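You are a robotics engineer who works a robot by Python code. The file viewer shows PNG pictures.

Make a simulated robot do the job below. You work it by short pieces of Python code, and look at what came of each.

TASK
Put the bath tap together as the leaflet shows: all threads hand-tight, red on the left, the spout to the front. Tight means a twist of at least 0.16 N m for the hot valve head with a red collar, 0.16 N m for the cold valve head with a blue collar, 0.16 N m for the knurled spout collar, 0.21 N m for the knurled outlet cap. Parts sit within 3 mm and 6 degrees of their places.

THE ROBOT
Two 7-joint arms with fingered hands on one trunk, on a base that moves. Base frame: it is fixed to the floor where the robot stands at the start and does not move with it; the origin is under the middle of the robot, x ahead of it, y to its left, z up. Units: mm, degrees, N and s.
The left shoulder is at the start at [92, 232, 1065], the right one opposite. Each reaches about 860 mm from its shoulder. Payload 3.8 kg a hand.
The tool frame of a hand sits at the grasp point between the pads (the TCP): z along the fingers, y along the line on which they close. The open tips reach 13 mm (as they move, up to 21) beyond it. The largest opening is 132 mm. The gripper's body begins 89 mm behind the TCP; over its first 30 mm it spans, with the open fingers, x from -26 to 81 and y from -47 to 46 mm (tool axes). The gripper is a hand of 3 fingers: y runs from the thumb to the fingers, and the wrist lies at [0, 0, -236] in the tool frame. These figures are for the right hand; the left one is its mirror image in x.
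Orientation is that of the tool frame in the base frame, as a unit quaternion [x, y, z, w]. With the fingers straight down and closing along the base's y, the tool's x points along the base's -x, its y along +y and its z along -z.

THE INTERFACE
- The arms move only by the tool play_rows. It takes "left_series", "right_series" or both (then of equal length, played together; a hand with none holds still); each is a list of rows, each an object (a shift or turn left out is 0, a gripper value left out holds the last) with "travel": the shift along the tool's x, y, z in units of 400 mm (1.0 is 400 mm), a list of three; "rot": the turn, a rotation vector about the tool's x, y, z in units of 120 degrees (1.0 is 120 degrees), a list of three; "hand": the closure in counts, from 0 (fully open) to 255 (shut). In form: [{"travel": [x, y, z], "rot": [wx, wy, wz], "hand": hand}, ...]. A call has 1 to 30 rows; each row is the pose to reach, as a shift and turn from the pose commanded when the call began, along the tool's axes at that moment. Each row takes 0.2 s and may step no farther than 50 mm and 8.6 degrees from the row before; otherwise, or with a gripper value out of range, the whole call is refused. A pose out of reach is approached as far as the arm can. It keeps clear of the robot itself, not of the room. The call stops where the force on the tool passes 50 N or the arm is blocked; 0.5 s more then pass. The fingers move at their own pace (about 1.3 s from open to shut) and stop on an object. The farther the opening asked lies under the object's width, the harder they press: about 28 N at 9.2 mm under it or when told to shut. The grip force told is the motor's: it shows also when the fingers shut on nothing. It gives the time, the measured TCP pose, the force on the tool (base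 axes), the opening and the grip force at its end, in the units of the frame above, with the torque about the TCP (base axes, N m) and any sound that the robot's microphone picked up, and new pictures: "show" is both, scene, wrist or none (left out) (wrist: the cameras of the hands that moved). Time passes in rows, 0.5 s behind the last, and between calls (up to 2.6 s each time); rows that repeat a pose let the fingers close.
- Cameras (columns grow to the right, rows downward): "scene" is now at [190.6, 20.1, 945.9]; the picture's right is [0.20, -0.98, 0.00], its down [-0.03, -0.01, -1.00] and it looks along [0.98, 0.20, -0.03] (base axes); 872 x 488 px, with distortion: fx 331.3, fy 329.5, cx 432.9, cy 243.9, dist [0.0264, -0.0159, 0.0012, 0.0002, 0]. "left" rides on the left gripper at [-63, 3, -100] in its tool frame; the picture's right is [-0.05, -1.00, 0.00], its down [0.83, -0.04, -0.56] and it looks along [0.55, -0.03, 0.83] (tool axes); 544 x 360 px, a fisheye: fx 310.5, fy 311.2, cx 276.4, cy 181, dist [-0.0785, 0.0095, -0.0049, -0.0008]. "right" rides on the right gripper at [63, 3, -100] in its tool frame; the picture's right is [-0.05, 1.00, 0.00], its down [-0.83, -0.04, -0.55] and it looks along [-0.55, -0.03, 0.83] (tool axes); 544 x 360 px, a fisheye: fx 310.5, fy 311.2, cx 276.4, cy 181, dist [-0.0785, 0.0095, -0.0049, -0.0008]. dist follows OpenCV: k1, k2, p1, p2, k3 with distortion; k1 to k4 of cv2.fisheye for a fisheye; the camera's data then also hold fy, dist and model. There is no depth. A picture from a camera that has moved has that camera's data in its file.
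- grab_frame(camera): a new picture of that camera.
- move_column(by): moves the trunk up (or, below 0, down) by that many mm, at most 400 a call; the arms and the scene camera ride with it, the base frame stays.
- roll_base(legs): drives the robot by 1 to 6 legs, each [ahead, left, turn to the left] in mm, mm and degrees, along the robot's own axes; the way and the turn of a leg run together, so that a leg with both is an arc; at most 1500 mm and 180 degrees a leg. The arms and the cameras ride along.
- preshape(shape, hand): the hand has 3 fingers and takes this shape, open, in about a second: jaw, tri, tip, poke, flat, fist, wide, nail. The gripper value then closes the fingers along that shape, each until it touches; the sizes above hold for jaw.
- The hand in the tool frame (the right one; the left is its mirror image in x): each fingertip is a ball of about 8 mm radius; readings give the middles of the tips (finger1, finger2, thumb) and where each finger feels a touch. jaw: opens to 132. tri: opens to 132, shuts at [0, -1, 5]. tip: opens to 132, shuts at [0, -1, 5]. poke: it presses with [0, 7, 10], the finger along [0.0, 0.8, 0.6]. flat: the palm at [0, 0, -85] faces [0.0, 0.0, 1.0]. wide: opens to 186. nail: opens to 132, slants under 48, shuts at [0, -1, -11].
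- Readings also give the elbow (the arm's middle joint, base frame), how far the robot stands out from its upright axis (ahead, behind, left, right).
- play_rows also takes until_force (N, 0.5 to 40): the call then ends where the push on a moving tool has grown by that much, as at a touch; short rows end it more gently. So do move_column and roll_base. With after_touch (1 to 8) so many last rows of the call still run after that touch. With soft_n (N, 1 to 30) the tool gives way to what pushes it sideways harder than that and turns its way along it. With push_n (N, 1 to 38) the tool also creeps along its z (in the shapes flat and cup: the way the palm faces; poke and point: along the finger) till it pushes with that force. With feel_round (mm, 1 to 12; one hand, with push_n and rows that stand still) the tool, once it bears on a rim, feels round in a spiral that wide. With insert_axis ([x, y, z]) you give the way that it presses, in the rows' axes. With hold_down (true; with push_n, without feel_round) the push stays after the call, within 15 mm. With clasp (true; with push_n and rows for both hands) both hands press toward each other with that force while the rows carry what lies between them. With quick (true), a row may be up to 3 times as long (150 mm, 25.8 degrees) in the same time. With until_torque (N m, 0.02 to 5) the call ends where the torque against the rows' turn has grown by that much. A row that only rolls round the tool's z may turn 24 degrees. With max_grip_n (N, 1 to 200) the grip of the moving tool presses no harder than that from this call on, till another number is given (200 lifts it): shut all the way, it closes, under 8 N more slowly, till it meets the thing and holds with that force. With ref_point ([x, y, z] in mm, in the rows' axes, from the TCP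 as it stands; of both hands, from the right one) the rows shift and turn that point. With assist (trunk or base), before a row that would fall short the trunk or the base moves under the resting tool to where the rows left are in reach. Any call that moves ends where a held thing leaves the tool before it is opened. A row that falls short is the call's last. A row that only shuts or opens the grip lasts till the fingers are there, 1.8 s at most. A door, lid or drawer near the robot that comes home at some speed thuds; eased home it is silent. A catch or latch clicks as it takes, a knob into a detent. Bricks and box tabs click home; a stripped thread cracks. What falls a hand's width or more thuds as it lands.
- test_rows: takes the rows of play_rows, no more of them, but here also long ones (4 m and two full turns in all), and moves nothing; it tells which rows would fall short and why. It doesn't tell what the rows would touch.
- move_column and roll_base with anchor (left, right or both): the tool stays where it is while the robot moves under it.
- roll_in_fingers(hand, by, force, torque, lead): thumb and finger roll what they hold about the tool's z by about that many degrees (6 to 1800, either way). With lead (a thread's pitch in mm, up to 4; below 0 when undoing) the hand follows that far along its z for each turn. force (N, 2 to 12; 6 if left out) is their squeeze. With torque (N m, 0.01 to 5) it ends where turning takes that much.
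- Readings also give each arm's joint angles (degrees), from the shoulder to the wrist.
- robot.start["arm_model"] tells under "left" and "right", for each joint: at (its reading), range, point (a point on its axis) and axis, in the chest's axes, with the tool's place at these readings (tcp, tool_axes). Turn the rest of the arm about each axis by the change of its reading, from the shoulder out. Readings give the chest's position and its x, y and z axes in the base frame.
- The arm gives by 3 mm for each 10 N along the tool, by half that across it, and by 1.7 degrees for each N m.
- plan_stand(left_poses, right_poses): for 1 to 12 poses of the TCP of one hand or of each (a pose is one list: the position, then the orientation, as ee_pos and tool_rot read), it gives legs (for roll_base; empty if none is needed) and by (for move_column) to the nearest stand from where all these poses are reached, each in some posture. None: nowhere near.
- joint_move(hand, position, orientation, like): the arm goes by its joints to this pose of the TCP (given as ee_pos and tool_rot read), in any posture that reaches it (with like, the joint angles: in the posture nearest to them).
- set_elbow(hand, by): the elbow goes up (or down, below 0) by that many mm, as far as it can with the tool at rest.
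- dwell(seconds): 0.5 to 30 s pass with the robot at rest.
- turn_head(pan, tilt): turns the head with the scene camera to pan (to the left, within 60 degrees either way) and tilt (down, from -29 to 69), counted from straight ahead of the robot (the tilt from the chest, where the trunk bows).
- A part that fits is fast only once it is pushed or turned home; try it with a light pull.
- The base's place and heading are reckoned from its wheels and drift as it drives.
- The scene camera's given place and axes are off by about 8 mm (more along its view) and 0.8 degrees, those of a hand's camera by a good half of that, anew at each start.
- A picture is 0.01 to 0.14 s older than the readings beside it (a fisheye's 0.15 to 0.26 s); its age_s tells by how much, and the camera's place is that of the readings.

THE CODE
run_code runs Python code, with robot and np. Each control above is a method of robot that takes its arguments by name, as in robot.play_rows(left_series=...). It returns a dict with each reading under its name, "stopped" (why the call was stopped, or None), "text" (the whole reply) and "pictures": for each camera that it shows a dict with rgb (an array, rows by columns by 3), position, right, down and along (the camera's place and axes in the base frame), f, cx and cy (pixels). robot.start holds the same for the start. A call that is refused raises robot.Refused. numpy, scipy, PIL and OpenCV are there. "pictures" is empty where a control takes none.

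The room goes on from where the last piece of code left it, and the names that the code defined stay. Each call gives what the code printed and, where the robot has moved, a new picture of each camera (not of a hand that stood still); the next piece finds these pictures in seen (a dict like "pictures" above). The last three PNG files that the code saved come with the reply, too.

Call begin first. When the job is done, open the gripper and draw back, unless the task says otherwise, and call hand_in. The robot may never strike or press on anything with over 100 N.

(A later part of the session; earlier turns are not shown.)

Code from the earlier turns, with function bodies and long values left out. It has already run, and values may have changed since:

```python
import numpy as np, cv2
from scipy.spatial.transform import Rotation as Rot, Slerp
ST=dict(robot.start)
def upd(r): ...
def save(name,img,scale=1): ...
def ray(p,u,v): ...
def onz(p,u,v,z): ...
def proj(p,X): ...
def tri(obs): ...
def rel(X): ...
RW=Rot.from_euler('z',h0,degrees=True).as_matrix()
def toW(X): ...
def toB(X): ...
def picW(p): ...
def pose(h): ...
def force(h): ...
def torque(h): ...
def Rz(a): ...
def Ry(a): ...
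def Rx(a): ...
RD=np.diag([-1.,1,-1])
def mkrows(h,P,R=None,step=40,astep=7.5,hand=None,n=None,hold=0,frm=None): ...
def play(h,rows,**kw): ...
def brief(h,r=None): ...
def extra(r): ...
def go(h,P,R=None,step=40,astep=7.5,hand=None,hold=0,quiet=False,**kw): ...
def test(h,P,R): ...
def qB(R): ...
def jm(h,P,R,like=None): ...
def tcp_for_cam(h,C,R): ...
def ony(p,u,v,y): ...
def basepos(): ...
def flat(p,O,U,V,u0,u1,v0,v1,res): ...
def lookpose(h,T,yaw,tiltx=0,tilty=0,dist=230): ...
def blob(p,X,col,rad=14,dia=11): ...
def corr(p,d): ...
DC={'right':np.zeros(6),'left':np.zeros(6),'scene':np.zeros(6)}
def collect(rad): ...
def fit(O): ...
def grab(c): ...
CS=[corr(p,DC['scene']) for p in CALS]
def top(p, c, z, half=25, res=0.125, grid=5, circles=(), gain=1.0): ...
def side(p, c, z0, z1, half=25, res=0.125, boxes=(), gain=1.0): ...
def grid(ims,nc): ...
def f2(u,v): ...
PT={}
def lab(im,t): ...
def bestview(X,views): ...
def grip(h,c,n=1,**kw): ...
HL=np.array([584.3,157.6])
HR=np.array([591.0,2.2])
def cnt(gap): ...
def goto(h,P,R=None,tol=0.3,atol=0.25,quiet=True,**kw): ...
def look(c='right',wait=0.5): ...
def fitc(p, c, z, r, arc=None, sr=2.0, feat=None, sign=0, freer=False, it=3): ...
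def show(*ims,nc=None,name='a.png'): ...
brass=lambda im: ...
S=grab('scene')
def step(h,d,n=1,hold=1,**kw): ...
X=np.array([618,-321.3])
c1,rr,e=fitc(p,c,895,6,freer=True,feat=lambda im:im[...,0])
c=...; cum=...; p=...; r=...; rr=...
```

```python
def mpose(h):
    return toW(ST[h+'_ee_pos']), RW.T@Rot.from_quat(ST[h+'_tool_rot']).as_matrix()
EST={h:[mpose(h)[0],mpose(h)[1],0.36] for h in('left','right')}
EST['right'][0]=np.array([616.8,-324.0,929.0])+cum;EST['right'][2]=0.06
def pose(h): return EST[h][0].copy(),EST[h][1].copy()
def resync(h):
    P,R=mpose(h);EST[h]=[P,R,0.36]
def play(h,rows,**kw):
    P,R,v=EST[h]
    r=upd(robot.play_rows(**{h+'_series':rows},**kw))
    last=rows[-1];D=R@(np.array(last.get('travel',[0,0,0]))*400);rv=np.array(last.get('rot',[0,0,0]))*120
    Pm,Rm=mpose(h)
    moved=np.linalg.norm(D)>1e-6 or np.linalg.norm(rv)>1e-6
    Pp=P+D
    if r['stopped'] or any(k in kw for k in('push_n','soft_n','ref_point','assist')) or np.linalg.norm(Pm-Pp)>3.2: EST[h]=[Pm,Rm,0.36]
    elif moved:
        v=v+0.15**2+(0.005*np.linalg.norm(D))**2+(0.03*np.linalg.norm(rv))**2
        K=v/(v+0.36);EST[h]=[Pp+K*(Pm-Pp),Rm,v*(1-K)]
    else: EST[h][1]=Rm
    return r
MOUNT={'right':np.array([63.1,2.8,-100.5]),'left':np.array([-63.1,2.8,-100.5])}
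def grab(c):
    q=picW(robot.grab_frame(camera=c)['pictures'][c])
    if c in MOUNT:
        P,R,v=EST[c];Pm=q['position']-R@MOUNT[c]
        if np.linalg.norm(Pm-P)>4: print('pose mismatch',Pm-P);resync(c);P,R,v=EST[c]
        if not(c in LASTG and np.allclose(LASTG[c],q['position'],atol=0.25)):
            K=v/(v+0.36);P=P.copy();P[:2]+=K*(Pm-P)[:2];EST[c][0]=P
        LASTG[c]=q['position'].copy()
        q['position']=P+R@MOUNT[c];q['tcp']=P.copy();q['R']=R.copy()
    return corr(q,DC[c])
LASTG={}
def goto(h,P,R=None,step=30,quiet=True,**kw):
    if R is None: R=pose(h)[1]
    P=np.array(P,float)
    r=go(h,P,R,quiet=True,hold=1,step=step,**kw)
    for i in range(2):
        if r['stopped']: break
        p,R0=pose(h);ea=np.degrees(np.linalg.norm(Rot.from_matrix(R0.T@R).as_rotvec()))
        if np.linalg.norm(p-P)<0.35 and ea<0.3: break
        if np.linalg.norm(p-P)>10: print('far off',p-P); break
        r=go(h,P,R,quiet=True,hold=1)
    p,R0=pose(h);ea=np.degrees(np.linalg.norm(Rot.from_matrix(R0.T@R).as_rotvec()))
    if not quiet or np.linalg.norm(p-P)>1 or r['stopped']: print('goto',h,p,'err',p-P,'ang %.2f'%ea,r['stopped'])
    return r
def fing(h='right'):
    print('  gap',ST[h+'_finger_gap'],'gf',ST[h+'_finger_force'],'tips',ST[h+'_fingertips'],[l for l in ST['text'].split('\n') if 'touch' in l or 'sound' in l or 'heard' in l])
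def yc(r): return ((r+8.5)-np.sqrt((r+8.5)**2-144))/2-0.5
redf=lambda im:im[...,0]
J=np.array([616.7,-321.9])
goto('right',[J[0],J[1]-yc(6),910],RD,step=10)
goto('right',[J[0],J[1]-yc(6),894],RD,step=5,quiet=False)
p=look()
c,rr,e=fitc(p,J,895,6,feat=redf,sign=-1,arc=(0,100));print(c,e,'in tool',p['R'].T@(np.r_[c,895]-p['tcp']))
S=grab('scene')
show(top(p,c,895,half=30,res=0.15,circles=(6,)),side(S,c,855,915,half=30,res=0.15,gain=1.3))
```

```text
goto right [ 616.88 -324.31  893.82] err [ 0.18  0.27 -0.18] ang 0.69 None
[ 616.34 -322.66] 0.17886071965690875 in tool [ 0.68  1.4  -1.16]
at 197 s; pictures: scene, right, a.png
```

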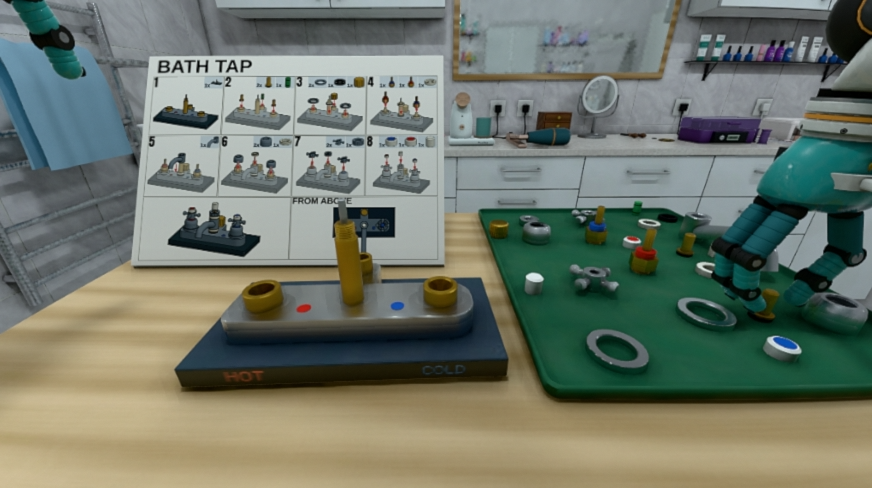

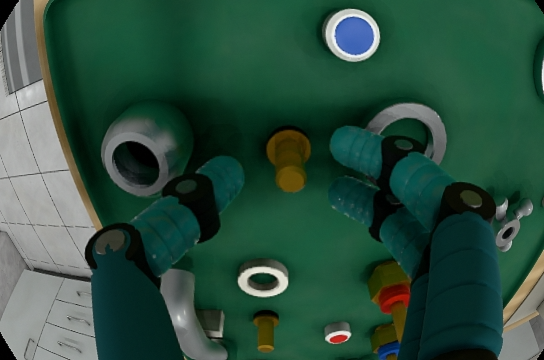

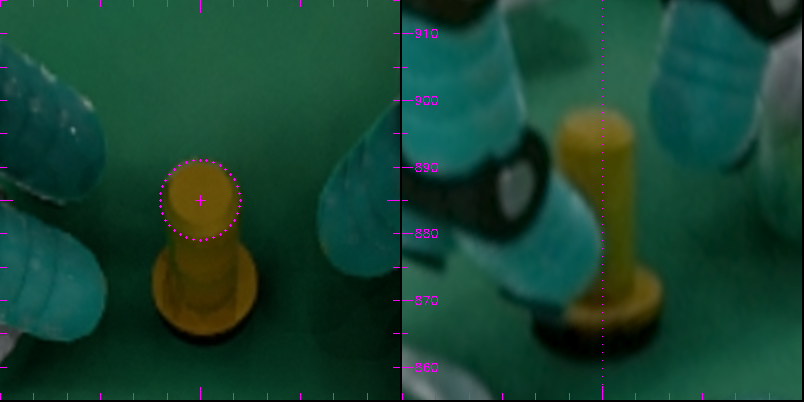

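```python
a=cv2.resize(p['rgb'][115:205,245:335],None,fx=6,fy=6,interpolation=cv2.INTER_CUBIC)
q=seen['right'];b=cv2.resize(q['rgb'][115:205,245:335],None,fx=6,fy=6,interpolation=cv2.INTER_CUBIC)
for z,rr in ((895,6),(869,10),(871,6)):
    t=np.radians(np.arange(0,360,15));px=proj(p,np.c_[c[0]+rr*np.cos(t),c[1]+rr*np.sin(t),np.full(len(t),z)])
    for u,v in px: cv2.circle(a,(int((u-245+.5)*6),int((v-115+.5)*6)),1,(255,0,255),-1)
show(a,b);print(p['position'],p['along'],p['f'],p['fy'],p['dist'])
```

```text
[ 552.78 -325.57  992.86] [ 0.55 -0.02 -0.84] 310.5 311.2 [-0.08  0.01 -0.   -0.  ]
at 197 s; pictures: a.png
```

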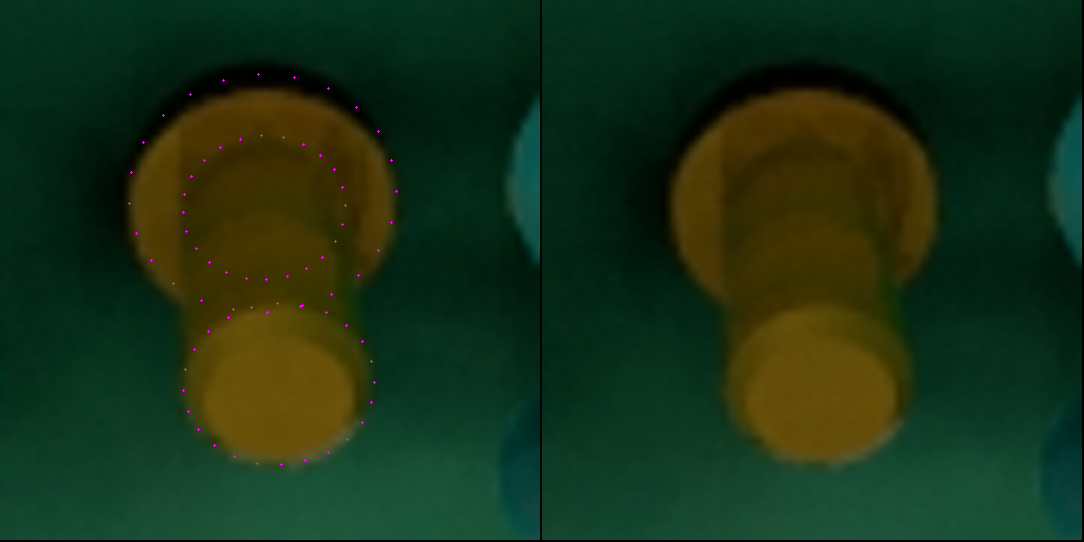

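```python
grip('right',cnt(18),1);fing()
r=grip('right',255,3,max_grip_n=7);fing();extra(r)
p1=grab('right')
go('right',pose('right')[0]+[0,0,40],step=8);fing()
p=look()
def intool(p,X): return p['R'].T@(np.array(X,float)-p['tcp'])
dz=p['tcp'][2]-p1['tcp'][2]
cf,rr,e=fitc(p1,c,869,10,feat=redf,sign=-1,arc=(180,120));print('foot before lift',intool(p1,np.r_[cf,869]),e)
cf2,rr,e=fitc(p,c,869+dz,10,feat=redf,sign=-1,arc=(180,120));print('foot',intool(p,np.r_[cf2,869+dz]),e)
ct,rr,e=fitc(p,c,895+dz,4.8,feat=redf,sign=-1);print('top',intool(p,np.r_[ct,895+dz]),e)
show(top(p,ct,895+dz,half=22,res=0.11,circles=(4.8,),gain=1.4),top(p,cf2,869+dz,half=22,res=0.11,circles=(10,),gain=1.4))
```

```text
gap 17.5 gf 0.0 tips [[11.3, 17.5, 4.6], [-11.7, 16.9, 4.9], [-0.2, -18.0, 5.0]] []
  gap 0.8 gf 4.5 tips [[12.7, 9.0, 5.5], [-11.7, 7.4, 5.6], [-0.1, -8.8, 3.5]] ['right_touch: [[6.1, 6.9, 5.1], [-5.4, 5.9, 5.2], [0.6, -1.4, 4.0]]']
  >> left_mean force: [-0.01, -0.12, 0.15] | right_mean force: [-0.02, 0.12, 0.13] | right_touch: [[6.1, 6.9, 5.1], [-5.4, 5.9, 5.2], [0.6, -1.4, 4.0]] | right joints allow a turn about the tool's z of: [220.0, -120.0] | stops so far: 1
right p [ 616.79 -324.07  934.52] z [-0.    0.01 -1.  ] y [-0.    1.    0.01] F [-0.09  0.05 -0.6 ] T [-0.    0.01 -0.01] gap 0.8 gf 4.8 stop None
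  >> right_touch: [[6.1, 6.2, 5.4], [-6.2, 6.3, 5.4], [0.2, -1.6, 4.7]] | right joints allow a turn about the tool's z of: [230.0, -120.0] | stops so far: 1
  gap 0.8 gf 4.8 tips [[12.7, 9.0, 5.5], [-11.7, 7.4, 5.6], [-0.1, -8.8, 3.5]] ['right_touch: [[6.1, 6.2, 5.4], [-6.2, 6.3, 5.4], [0.2, -1.6, 4.7]]']
foot before lift [-2.19  2.22 24.83] 0.3471105901493085
foot [-1.29  2.18 24.84] 0.3167646772549058
top [-1.71  4.79 -1.14] 0.12144329413396288
at 202 s; pictures: scene, right, a.png
```

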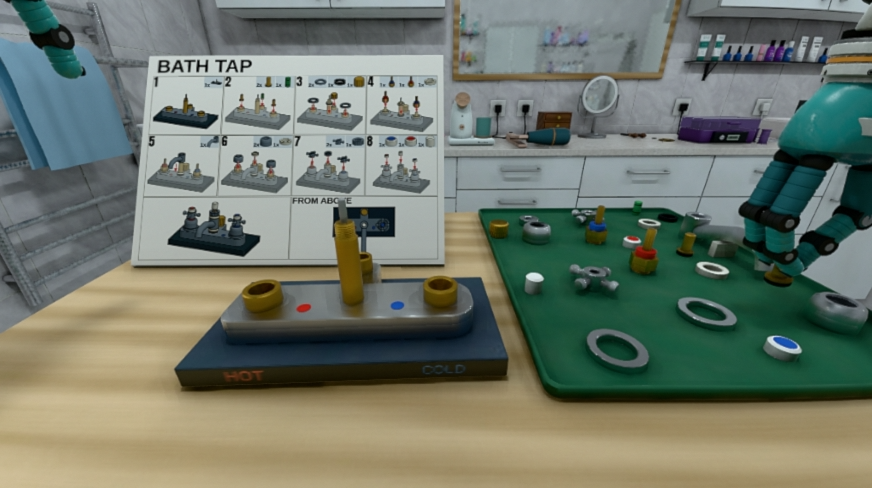

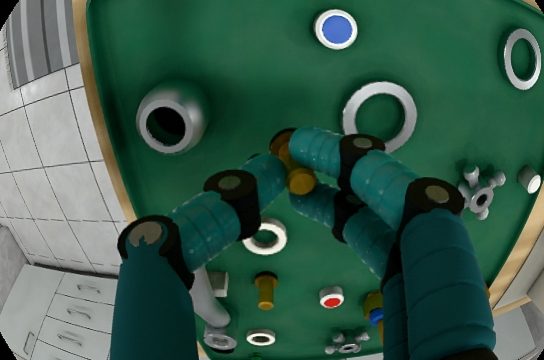

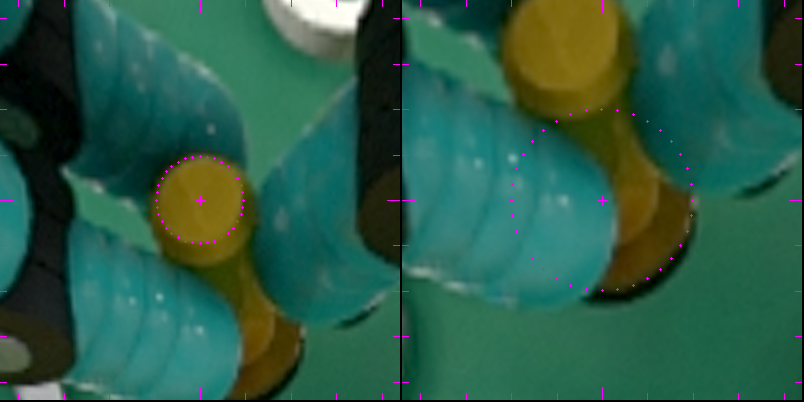

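```python
RB=6.6
def yc(r): return ((r+RB)-np.sqrt((r+RB)**2-144))/2-0.3
RL=Rz(-90)@RD;RRt=Rz(90)@RD
go('left',[560,380,1100],Rz(90)@RD,quiet=True)
go('right',[600,-300,1060],RD,step=25,quiet=True)
test('right',[584,157,1060],RL)
goto('right',[584,157,1060],RL,step=25)
goto('right',[582,157,960],RL,step=15,quiet=False);fing();print(ST['right_joint angles'],toW(ST['right_elbow']))
p=look();S=grab('scene')
P=p['tcp']
show(top(p,HL,920.5,half=30,res=0.15,circles=(10.5,15),gain=1.2),side(S,HL,900,975,half=30,res=0.15,gain=1.3))
```

```text
every row is in reach
right fingertips at the last pose, as now bent (base frame): [[1085.0, -97.0, 1053.0], [1073.0, -76.0, 1053.0], [1093.0, -78.0, 1054.0]]
goto right [581.99 156.84 959.67] err [-0.01 -0.16 -0.33] ang 0.28 None
  gap 0.7 gf 4.8 tips [[12.7, 9.0, 5.5], [-11.7, 7.4, 5.6], [-0.3, -7.6, 4.5]] ['right_touch: [[5.7, 6.6, 5.1], [-6.2, 6.0, 4.5], [0.3, -0.4, 4.3]]']
[112.0, 5.4, -92.4, 55.5, 111.1, -78.1, 69.5] [ 454.81 -107.09 1252.  ]
at 214 s; pictures: scene, right, left, a.png
```

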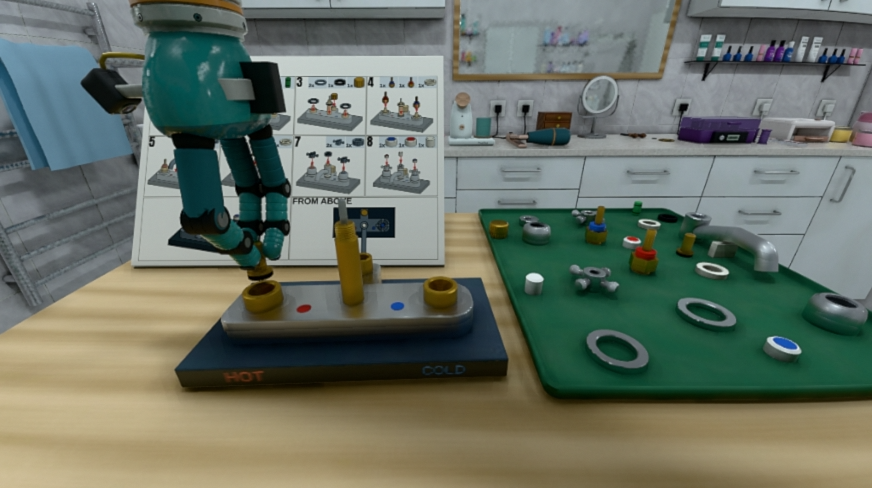

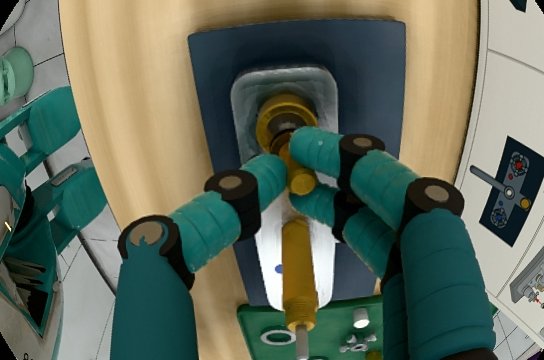

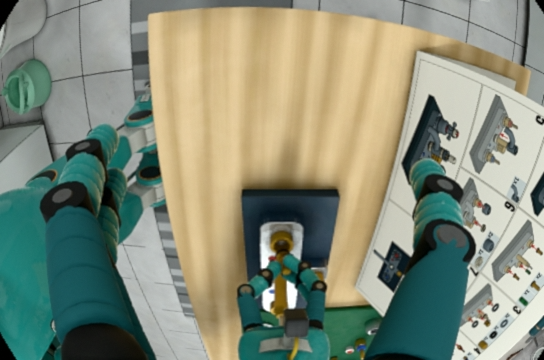

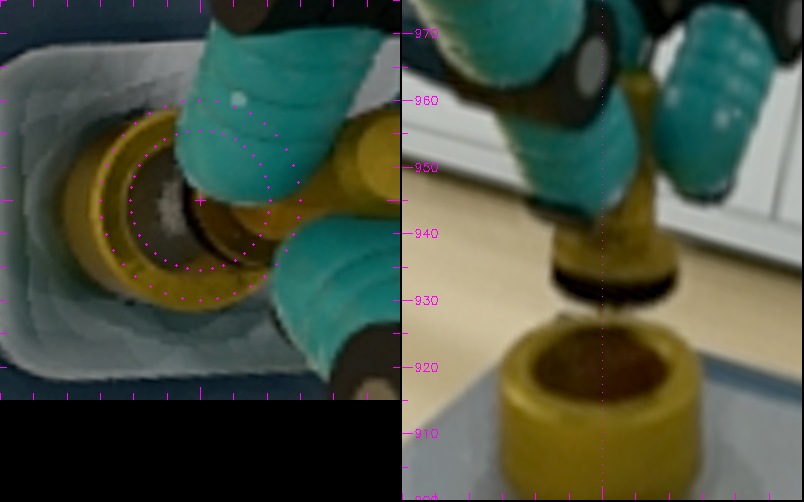

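```python
def viewpose(T,az,el,dist):
    # left camera placed at azimuth az (deg, from the target, 90 = to the left), elevation el
    R=Rz(az)@Ry(56.4-el)@RD
    al=R@np.array([0.55,-0.03,0.83]);al/=np.linalg.norm(al)
    C=np.array(T,float)-dist*al
    return tcp_for_cam('left',C,R),R
P,R=viewpose([584,157,925],90,18,225);print(P,R[:,2],R[:,0])
test('left',P,R)
```

```text
[580.22 259.32 955.52] [-0.   -0.62 -0.78] [-0.   -0.78  0.62]
every row is in reach
left fingertips at the last pose, as now bent (base frame): [[1208.0, -138.0, 945.0], [1198.0, -122.0, 960.0], [1076.0, -208.0, 953.0]]
at 214 s; pictures: scene
```

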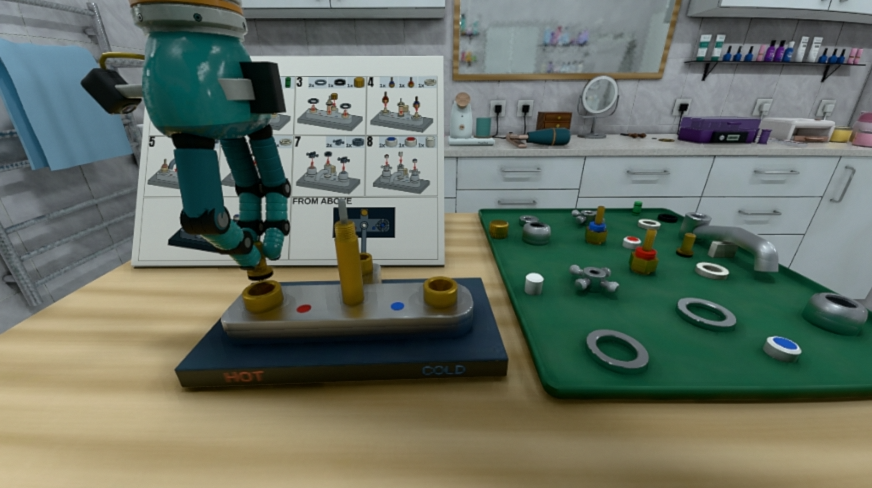

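```python
go('left',P+[0,70,40],R,quiet=True,step=25)
goto('left',P,R,step=15)
def sides(c,z0,z1,half=22,res=0.11,cams=('scene','left'),extra_=(),gain=1.3):
    upd(robot.dwell(seconds=0.5));out=[]
    for k in cams:
        LAST[k]=grab(k);out.append(side(LAST[k],c,z0,z1,half=half,res=res,gain=gain))
    return out
LAST={}
show(*sides(HL,905,965))
```

```text
at 218 s; pictures: scene, left, a.png
```

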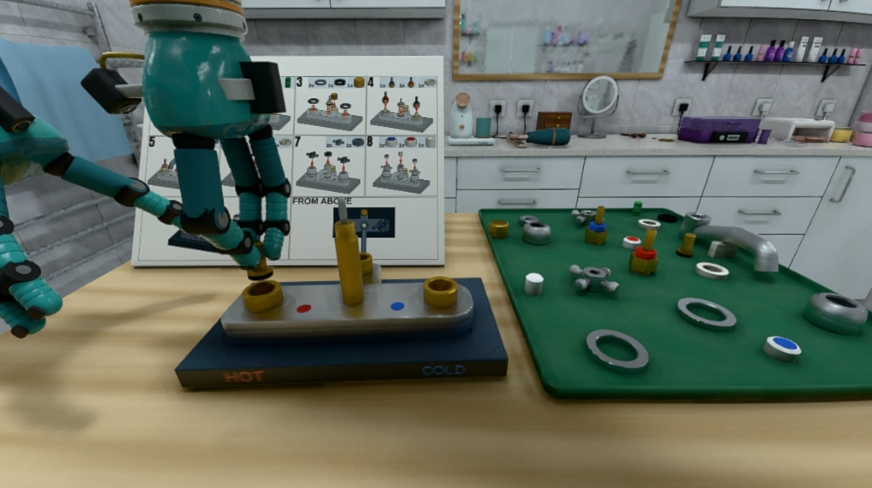

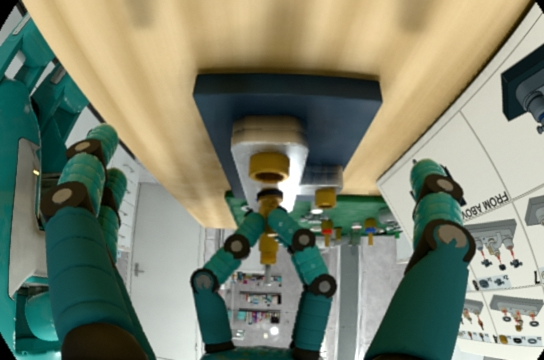

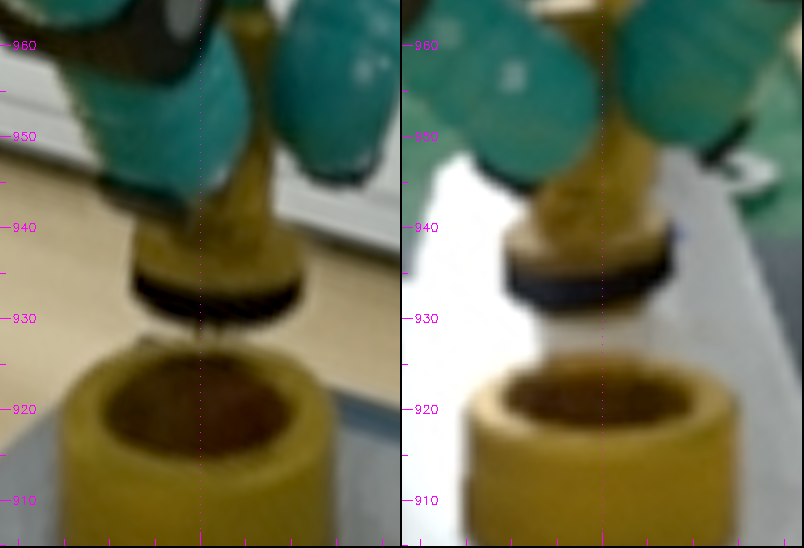

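```python
def solve2(c,offs):
    A=[];b=[]
    for k,o in offs.items():
        d=np.array(c[:2])-LAST[k]['position'][:2];d/=np.linalg.norm(d);A.append([d[1],-d[0]]);b.append(o)
    return np.linalg.lstsq(np.array(A),np.array(b),rcond=None)[0]
d=solve2(HL,{'scene':2.3,'left':-1.35});print(d)
step('right',[-d[0],-d[1],-9],n=3,hold=1);brief('right')
show(*sides(HL,905,950))
```

```text
[ 1.37 -1.85]
right p [580.44 158.99 950.19] z [-0. -0. -1.] y [ 1. -0. -0.] F [ 0.72  0.03 -0.3 ] T [ 0.02 -0.01  0.02] gap 0.7 gf 5.4 stop None
at 220 s; pictures: scene, right, a.png
```

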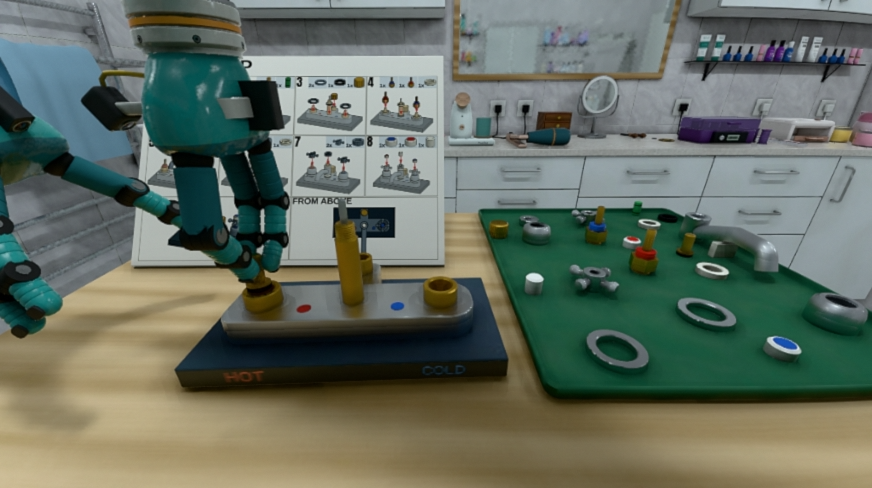

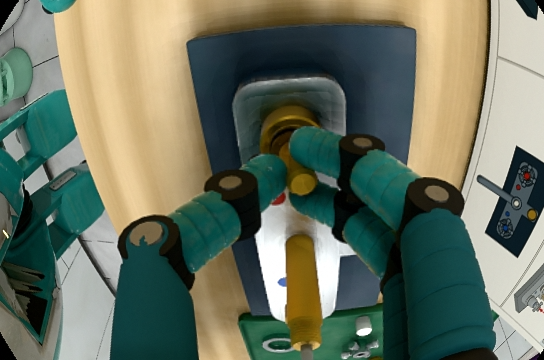

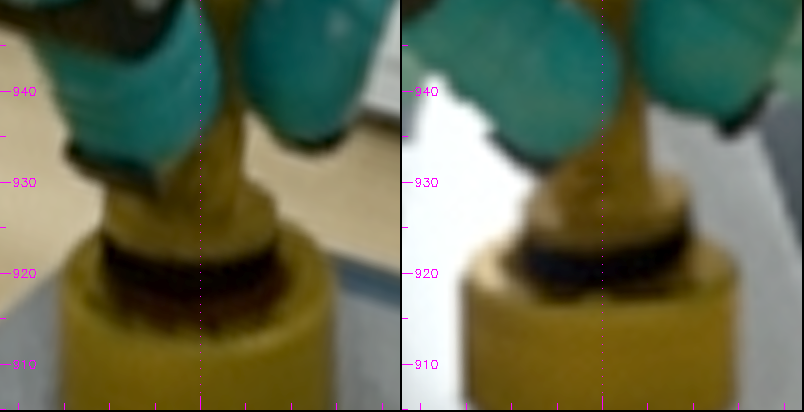

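```python
def lower(h,dz,f=3,stepmm=1.0,**kw):
    P,R=pose(h);n=int(min(29,max(1,np.ceil(dz/stepmm))))
    r=play(h,mkrows(h,P-[0,0,dz],R,n=n,hold=1),until_force=f,**kw)
    print('lower: from %.1f to %.1f (aim %.1f)'%(P[2],pose(h)[0][2],P[2]-dz),'F',force(h),'T',torque(h),'gap',ST[h+'_finger_gap'],'|',r['stopped'])
    return r
step('right',[0.6,-0.4,0])
r=lower('right',16,f=2.5);fing()
show(*sides(HL,905,950))
```

```text
lower: from 949.8 to 934.9 (aim 933.8) F [-0.51  0.31 -0.4 ] T [-0.02  0.   -0.02] gap 1.3 | stopped in row 17 (right hand): the force on the tool changed by as much as was asked; the commanded pose now lies on the row's line, as far along as the tool got
  gap 1.3 gf 5.8 tips [[12.7, 9.0, 5.5], [-12.5, 6.5, 4.3], [-0.3, -7.6, 4.5]] ['right_touch: [[5.8, 5.8, 5.7], [-6.9, 5.7, 2.8], [-0.3, -1.4, 4.8]]']
at 225 s; pictures: scene, right, a.png
```

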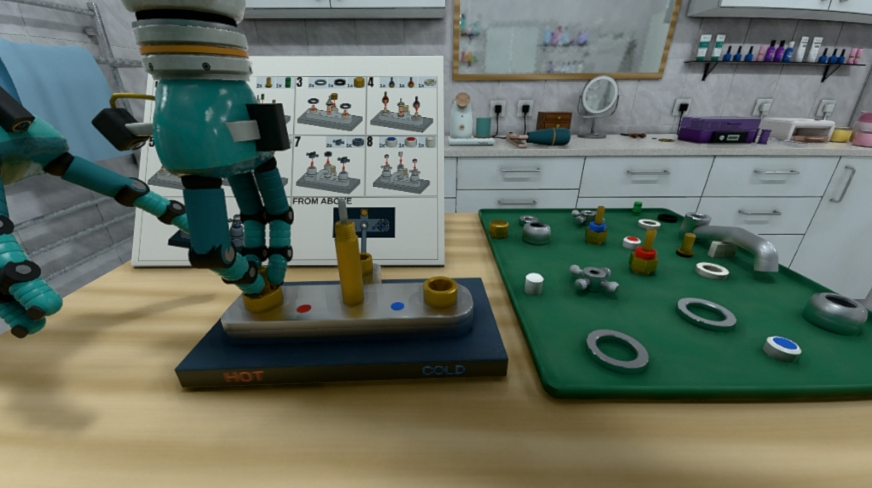

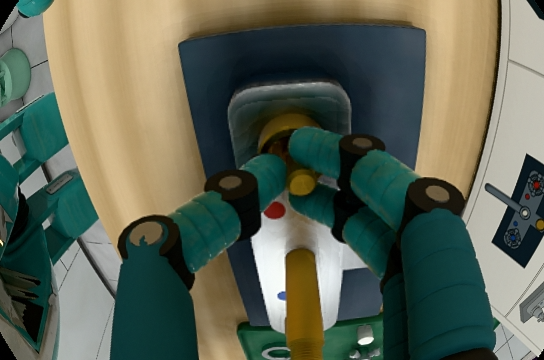

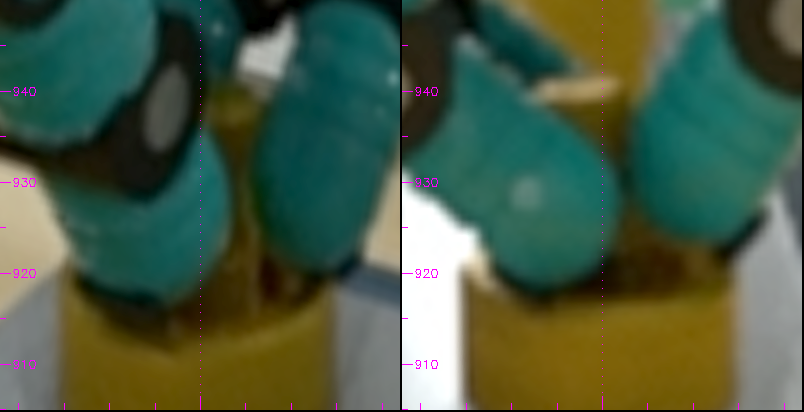

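```python
step('right',[0,0,0.7])
grip('right',cnt(22),2);fing()
go('right',pose('right')[0]+[0,0,35],step=7,quiet=True)
p=look()
show(*sides(HL,905,950),top(p,HL,939,half=22,res=0.11,circles=(4.8,),gain=1.3))
```

```text
gap 22.0 gf 0.0 tips [[12.1, 18.8, 5.1], [-12.3, 19.0, 5.2], [-0.4, -20.7, 3.4]] []
at 229 s; pictures: scene, right, a.png
```

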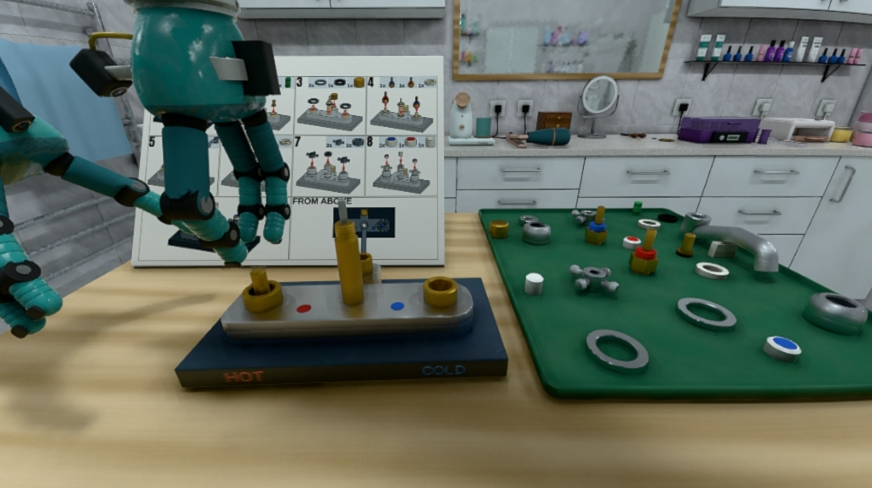

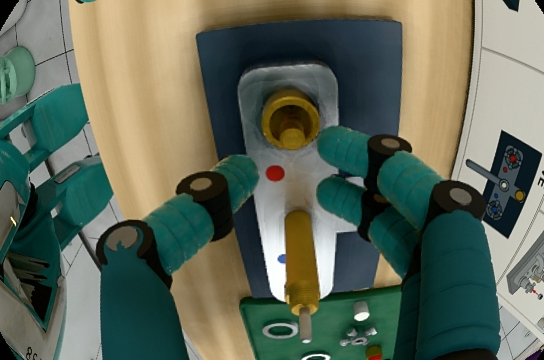

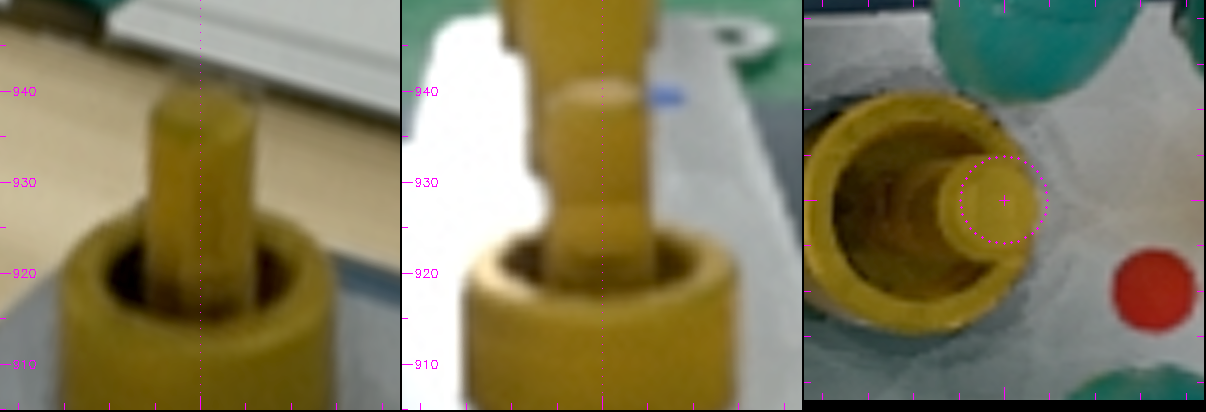

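```python
go('right',[584,157,1060],None,step=20,quiet=True)
go('left',pose('left')[0]+[0,70,60],None,quiet=True)
def ps(P,R): return list(map(float,toB(P)))+qB(R)
for name,L_ in {'green':[ps([934,-371,885],RD)],'green+tap':[ps([934,-371,885],RD),ps([642,82,940],RD)],'oring+tap':[ps([903,-411,878],RD),ps([588,80,1030],RD)],'collar+tap':[ps([882,-157,880],RD),ps([588,80,1030],RD)]}.items():
    r=robot.plan_stand(right_poses=L_);print(name,r['legs'],r['by'])
test('right',[762,-348,895],RD)
test('right',[808,-238,895],RD)
test('right',[882,-157,880],RD)
```

```text
green [[1200.0, 0.0, 0.0]] 0.0
green+tap [[1200.0, 150.0, 0.0], [0.0, 0.0, -60.0]] 0.0
oring+tap [[1200.0, 0.0, 0.0], [0.0, 0.0, -90.0]] 0.0
collar+tap [[1200.0, 75.0, 0.0], [0.0, 0.0, -90.0]] 0.0
every row is in reach
right fingertips at the last pose, as now bent (base frame): [[691.0, 246.0, 891.0], [671.0, 233.0, 891.0], [661.0, 273.0, 892.0]]
right hand would fall short: row 9, 10 (row 9: the arm is stretched; short by 13.0 mm and 2.0 degrees; the last pose is in reach with the trunk moved by -50.0 mm; with assist the robot looks for a place from which the rows are in reach)
right fingertips at the last pose, as now bent (base frame): [[709.0, 128.0, 891.0], [688.0, 115.0, 891.0], [678.0, 155.0, 892.0]]
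right hand would fall short: row 6, 7, 8, 9, 10 (row 6: the arm is stretched; short by 39.0 mm and 8.0 degrees; no clear posture reaches the last pose from here; it does with the base 100.0 mm ahead and 0.0 to the left and the trunk moved by -150.0; with assist the robot looks for a place from which the rows are in reach)
right fingertips at the last pose, as now bent (base frame): [[688.0, 20.0, 876.0], [667.0, 8.0, 876.0], [657.0, 47.0, 877.0]]
at 231 s; pictures: scene, right, left
```

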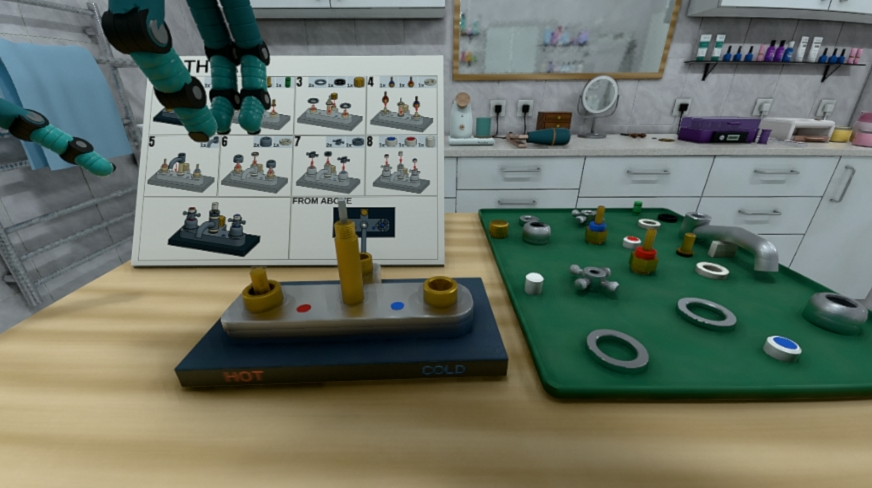

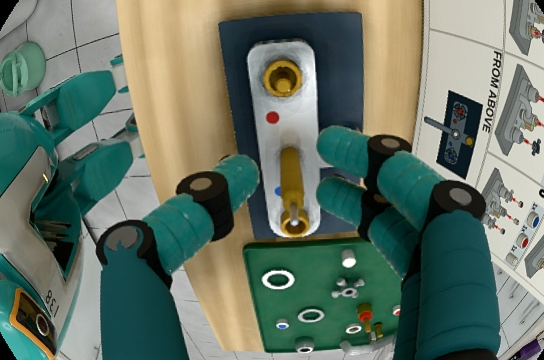

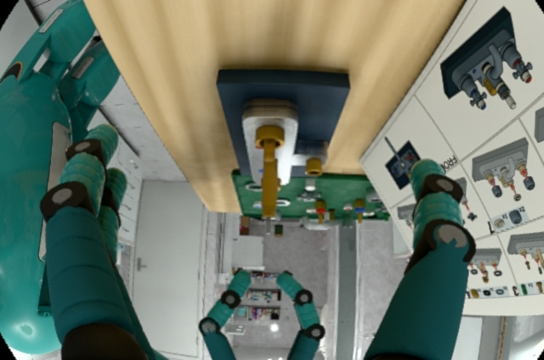

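```python
def tcp_for(c,z,R,r):
    o=R@np.array([0,yc(r),0]); return np.array([c[0]-o[0],c[1]-o[1],z])
def camdir(p,c):
    d=p['position'][:2]-np.array(c[:2]); return np.degrees(np.arctan2(d[1],d[0]))
goto('right',[700,-300,1040],RD,step=30)
J=PT['jump_far'][:2]
grip('right',cnt(30))
goto('right',tcp_for(J,940,RD,6),RD,step=15)
p=look()
c,rr,e=fitc(p,J,869,9.6,feat=redf,sign=-1,arc=(camdir(p,J),120),sr=3);print(c,e)
c1,rr,e=fitc(p,c,895,4.8,feat=redf,sign=-1);print(c1,e)
show(top(p,c,869,half=22,res=0.11,circles=(9.6,),gain=1.4),top(p,c1,895,half=22,res=0.11,circles=(4.8,),gain=1.4))
```

```text
[ 761.79 -343.94] 0.12404410726503612
[ 762.22 -342.65] 0.33448032009875095
at 240 s; pictures: scene, right, a.png
```

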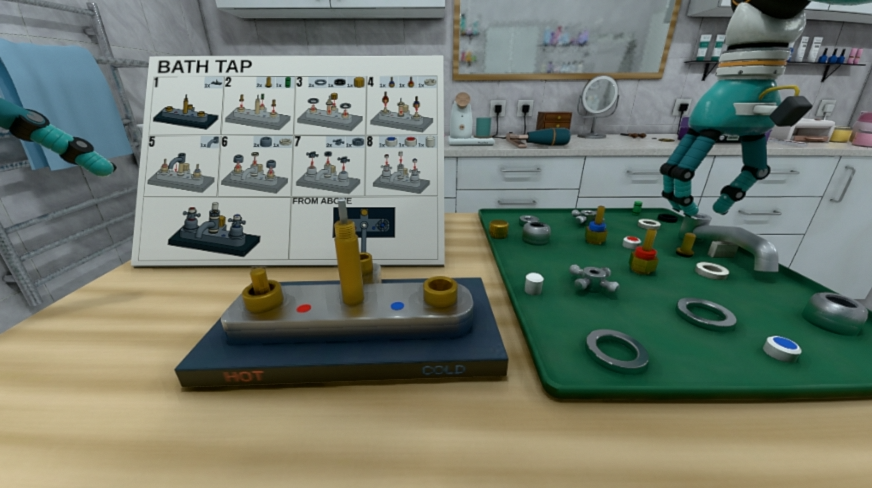

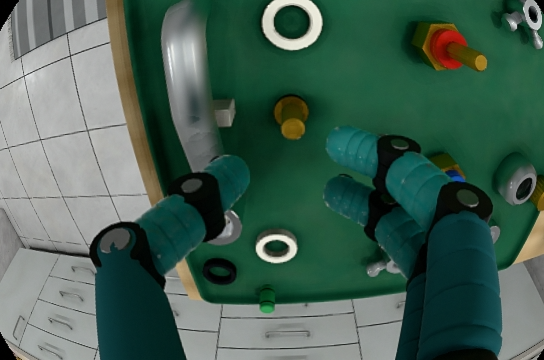

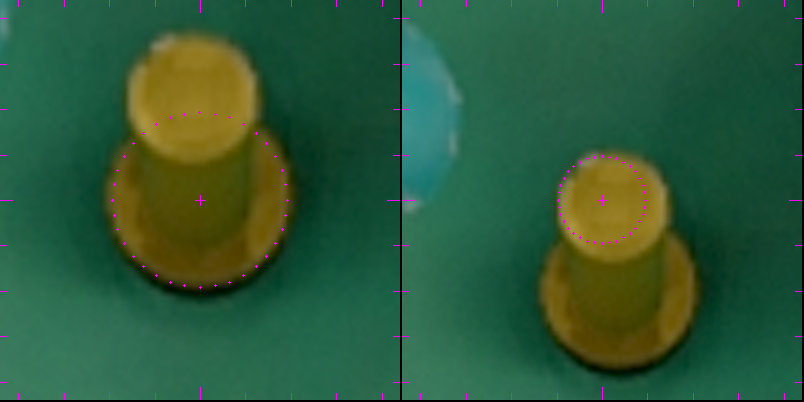

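```python
J=np.array([762.1,-343.9])
test('right',tcp_for(J,894,RRt,6),RRt)
goto('right',tcp_for(J,945,RRt,6),RRt,step=15)
goto('right',tcp_for(J,915,RRt,6),RRt,step=8)
p=look()
c,rr,e=fitc(p,J,870,10,feat=redf,sign=-1,arc=(camdir(p,J),120),sr=3);print(c,e)
c1,rr,e=fitc(p,c,894,6,feat=redf,sign=-1,arc=(camdir(p,J)+180,100));print(c1,e)
show(top(p,c,870,half=22,res=0.11,circles=(10,),gain=1.4),top(p,c1,894,half=22,res=0.11,circles=(6,),gain=1.4))
```

```text
right hand would fall short: row 10 (row 10: joint 7 at its end (1 is at the shoulder); short by 3.0 mm and 5.0 degrees; another posture of the arm reaches the last pose; with assist the robot looks for a place from which the rows are in reach)
right fingertips at the last pose, as now bent (base frame): [[684.0, 274.0, 890.0], [696.0, 254.0, 890.0], [650.0, 240.0, 891.0]]
goto right [ 762.88 -342.18  945.8 ] err [-3.3   1.72  0.8 ] ang 1.07 None
far off [-4.8  0.4 19.3]
goto right [ 761.38 -343.5   934.3 ] err [-4.8  0.4 19.3] ang 0.98 None
[ 761.43 -342.54] 0.0738456975656679
[ 762.55 -342.5 ] 0.3097991756027776
at 246 s; pictures: scene, right, a.png
```

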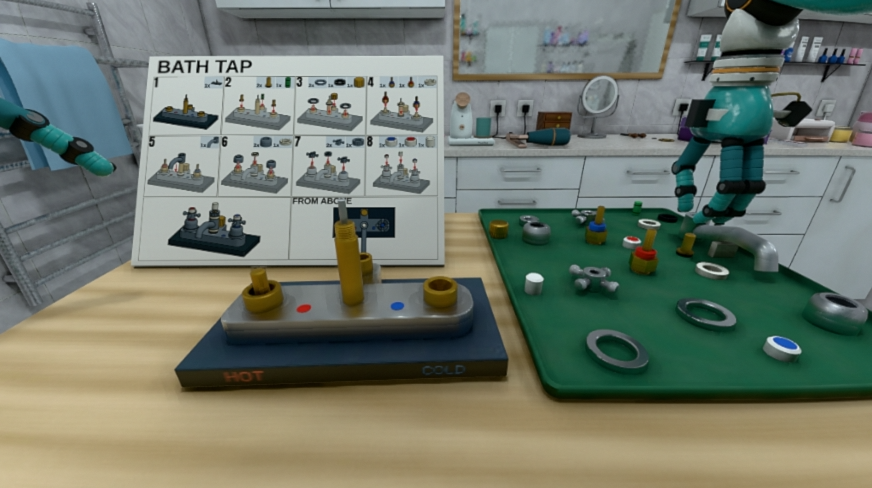

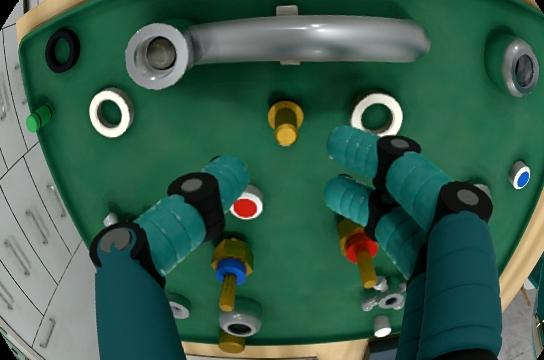

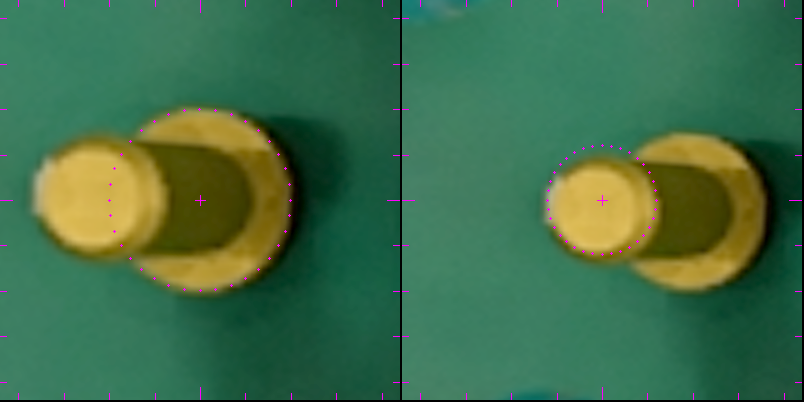

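```python
print([l for l in ST['text'].split('\n') if 'right' in l or 'short' in l])
r=step('right',[0,0,10],n=2);brief('right',r);extra(r);print(ST['right_joint angles'])
test('right',tcp_for(J,894,Rz(70)@RD,6),Rz(70)@RD)
```

```text
['right_ee_pos: [675.5, 253.3, 934.3]', 'right_tool_rot: [0.498, 0.867, -0.001, -0.006]', 'right_force: [0.3, 0.1, -1.1]', 'right_mean force: [-0.1, 0.12, -0.32]', 'right_wrist_torque: [0.0, -0.01, 0.02]', 'right_finger_gap: 29.1', 'right_finger_force: 0.0', 'right_shape: tip', 'right_fingertips: [[12.7, 23.1, 5.0], [-11.8, 22.9, 5.4], [-0.2, -24.2, 3.1]]', 'right_joint angles: [87.0, 43.8, -73.6, 33.5, 91.5, -86.5, -171.8]', 'right_elbow: [929.4, 414.0, 1186.5]']
right p [ 762.13 -342.14  944.46] z [ 0.01 -0.01 -1.  ] y [-1.    0.02 -0.01] F [-0.   -0.58  0.7 ] T [-0.02  0.    0.01] gap 29.1 gf 0.2 stop None
  >> right joints allow a turn about the tool's z of: [340.0, 0.0] | stops so far: 1
[87.9, 43.8, -73.3, 32.9, 91.4, -87.4, -172.1]
every row is in reach
right fingertips at the last pose, as now bent (base frame): [[691.0, 269.0, 889.0], [695.0, 245.0, 889.0], [647.0, 248.0, 890.0]]
at 247 s; pictures: scene, right
```

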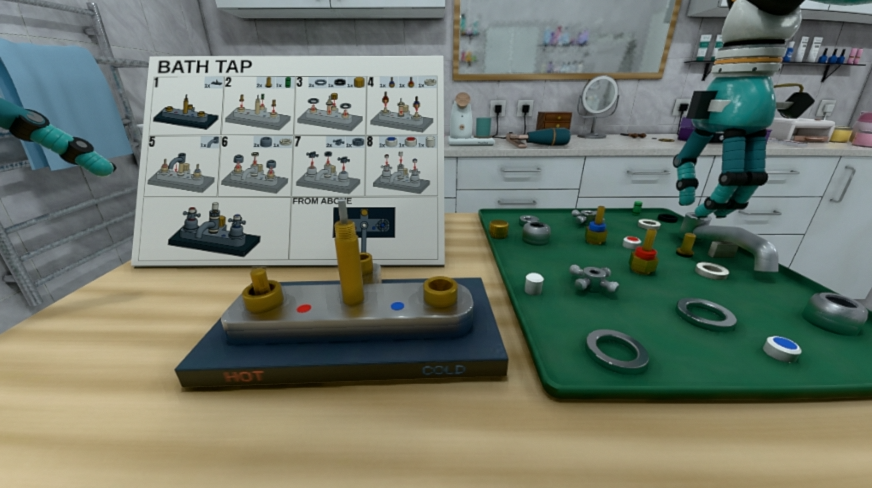

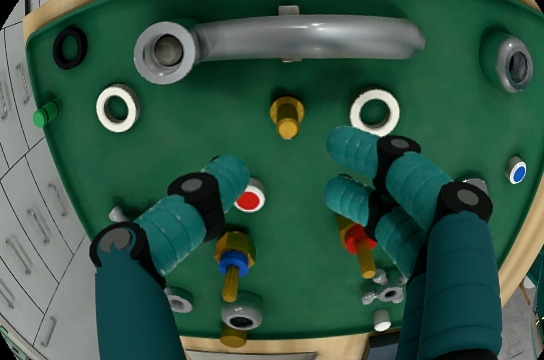

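```python
def reach(h,P,R):
    t=robot.test_rows(**{h+'_series':mkrows(h,P,R,n=8)})['text']
    return t.startswith('every'),t.split('\n')[0]
_goto=goto
def goto(h,P,R=None,**kw):
    if R is None: R=pose(h)[1]
    ok,t=reach(h,P,R)
    if not ok: raise Exception(t)
    r=_goto(h,P,R,**kw)
    if r['stopped'] and 'until_force' not in kw: raise Exception(r['stopped'])
    return r
R70=Rz(70)@RD
J=np.array([761.6,-343.0])
goto('right',tcp_for(J,940,R70,6),R70,step=15)
goto('right',tcp_for(J,912,R70,6),R70,step=8)
p=look()
c,rr,e=fitc(p,J,870,10,feat=redf,sign=-1,arc=(camdir(p,J),120),sr=3);print(c,e)
assert np.linalg.norm(c-J)<3 and e<0.3
goto('right',tcp_for(c,895,R70,6),R70,step=5)
p=look()
c,rr,e=fitc(p,c,870,10,feat=redf,sign=-1,arc=(camdir(p,J),120),sr=3);print(c,e,intool(p,np.r_[c,870]))
goto('right',tcp_for(c,895,R70,6),R70,step=5)
grip('right',cnt(16),1);fing()
r=grip('right',255,3,max_grip_n=6);fing()
go('right',pose('right')[0]+[0,0,40],step=8,quiet=True);fing()
p1=look()
show(top(p,c,870,half=22,res=0.11,circles=(10,),gain=1.4),top(p1,c,p1['tcp'][2]+1,half=22,res=0.11,circles=(6,),gain=1.4))
```

```text
[ 762.86 -341.56] 0.07743520489165949
[ 761.93 -343.04] 0.08763396861119449 [ 1.54  4.36 25.13]
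  gap 18.0 gf 0.1 tips [[11.4, 16.0, 5.1], [-12.6, 16.1, 5.3], [0.0, -17.7, 3.4]] []
  gap 3.4 gf 6.2 tips [[12.0, 10.1, 5.2], [-12.7, 5.7, 3.9], [0.1, -9.7, 2.5]] ['right_touch: [[5.5, 7.5, 4.5], [-5.7, 4.0, 4.3], [1.0, -1.7, 3.2]]']
  gap 3.1 gf 6.0 tips [[12.0, 10.1, 5.2], [-12.1, 4.0, 4.8], [0.1, -9.7, 2.5]] ['right_touch: [[6.5, 7.0, 5.1], [-5.1, 4.9, 3.4], [-0.3, -0.7, 3.6]]']
at 261 s; pictures: scene, right, a.png
```

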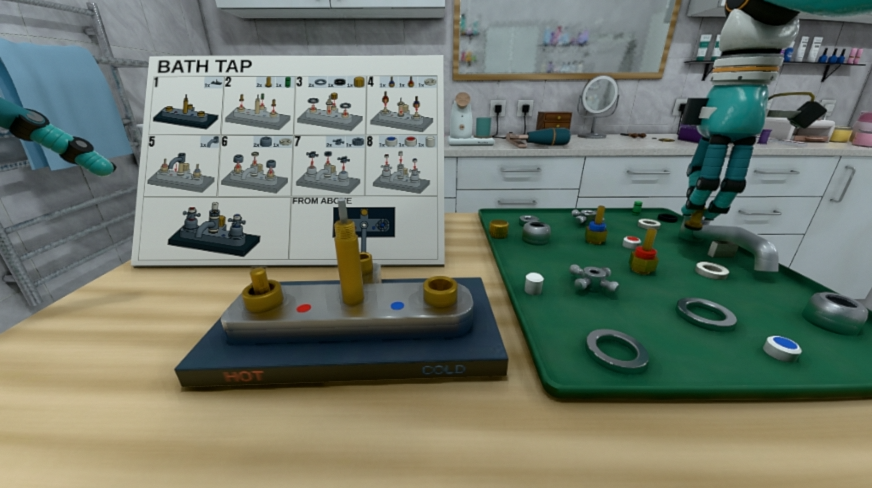

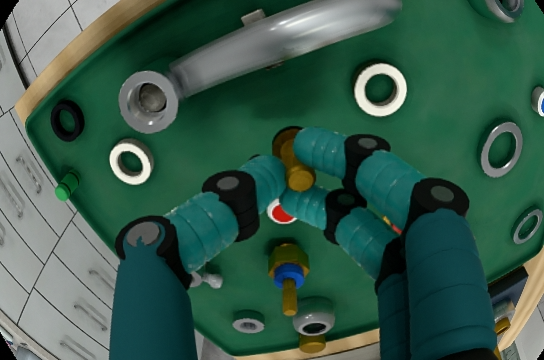

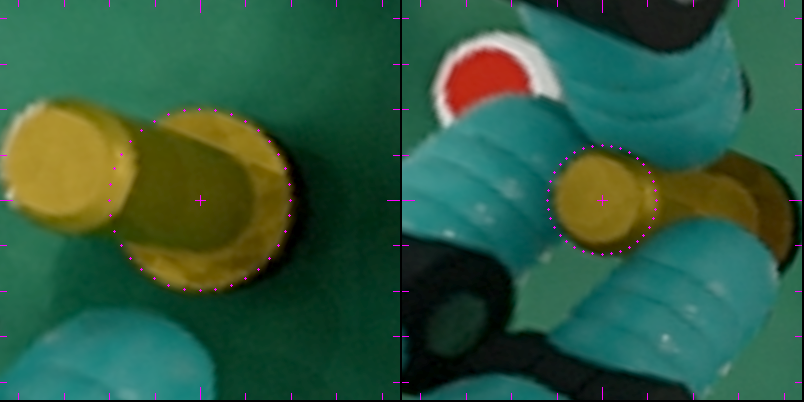

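```python
goto('right',[740,-320,1000],R70,step=15)
goto('right',tcp_for(HR,1000,R70,6),R70,step=20)
goto('right',tcp_for(HR,957,R70,6),R70,step=10);fing()
P,R=viewpose([HR[0],HR[1],925],115,20,290);print(P)
goto('left',P+[0,40,50],R);goto('left',P,R)
show(*sides(HR,905,965))
```

```text
gap 3.1 gf 6.1 tips [[12.0, 10.1, 5.2], [-12.1, 4.0, 4.8], [0.2, -8.1, 3.3]] ['right_touch: [[6.0, 6.5, 3.3], [-5.1, 3.8, 2.7], [-0.1, -0.9, 3.3]]']
[517.25 146.79 981.37]
at 277 s; pictures: scene, right, left, a.png
```

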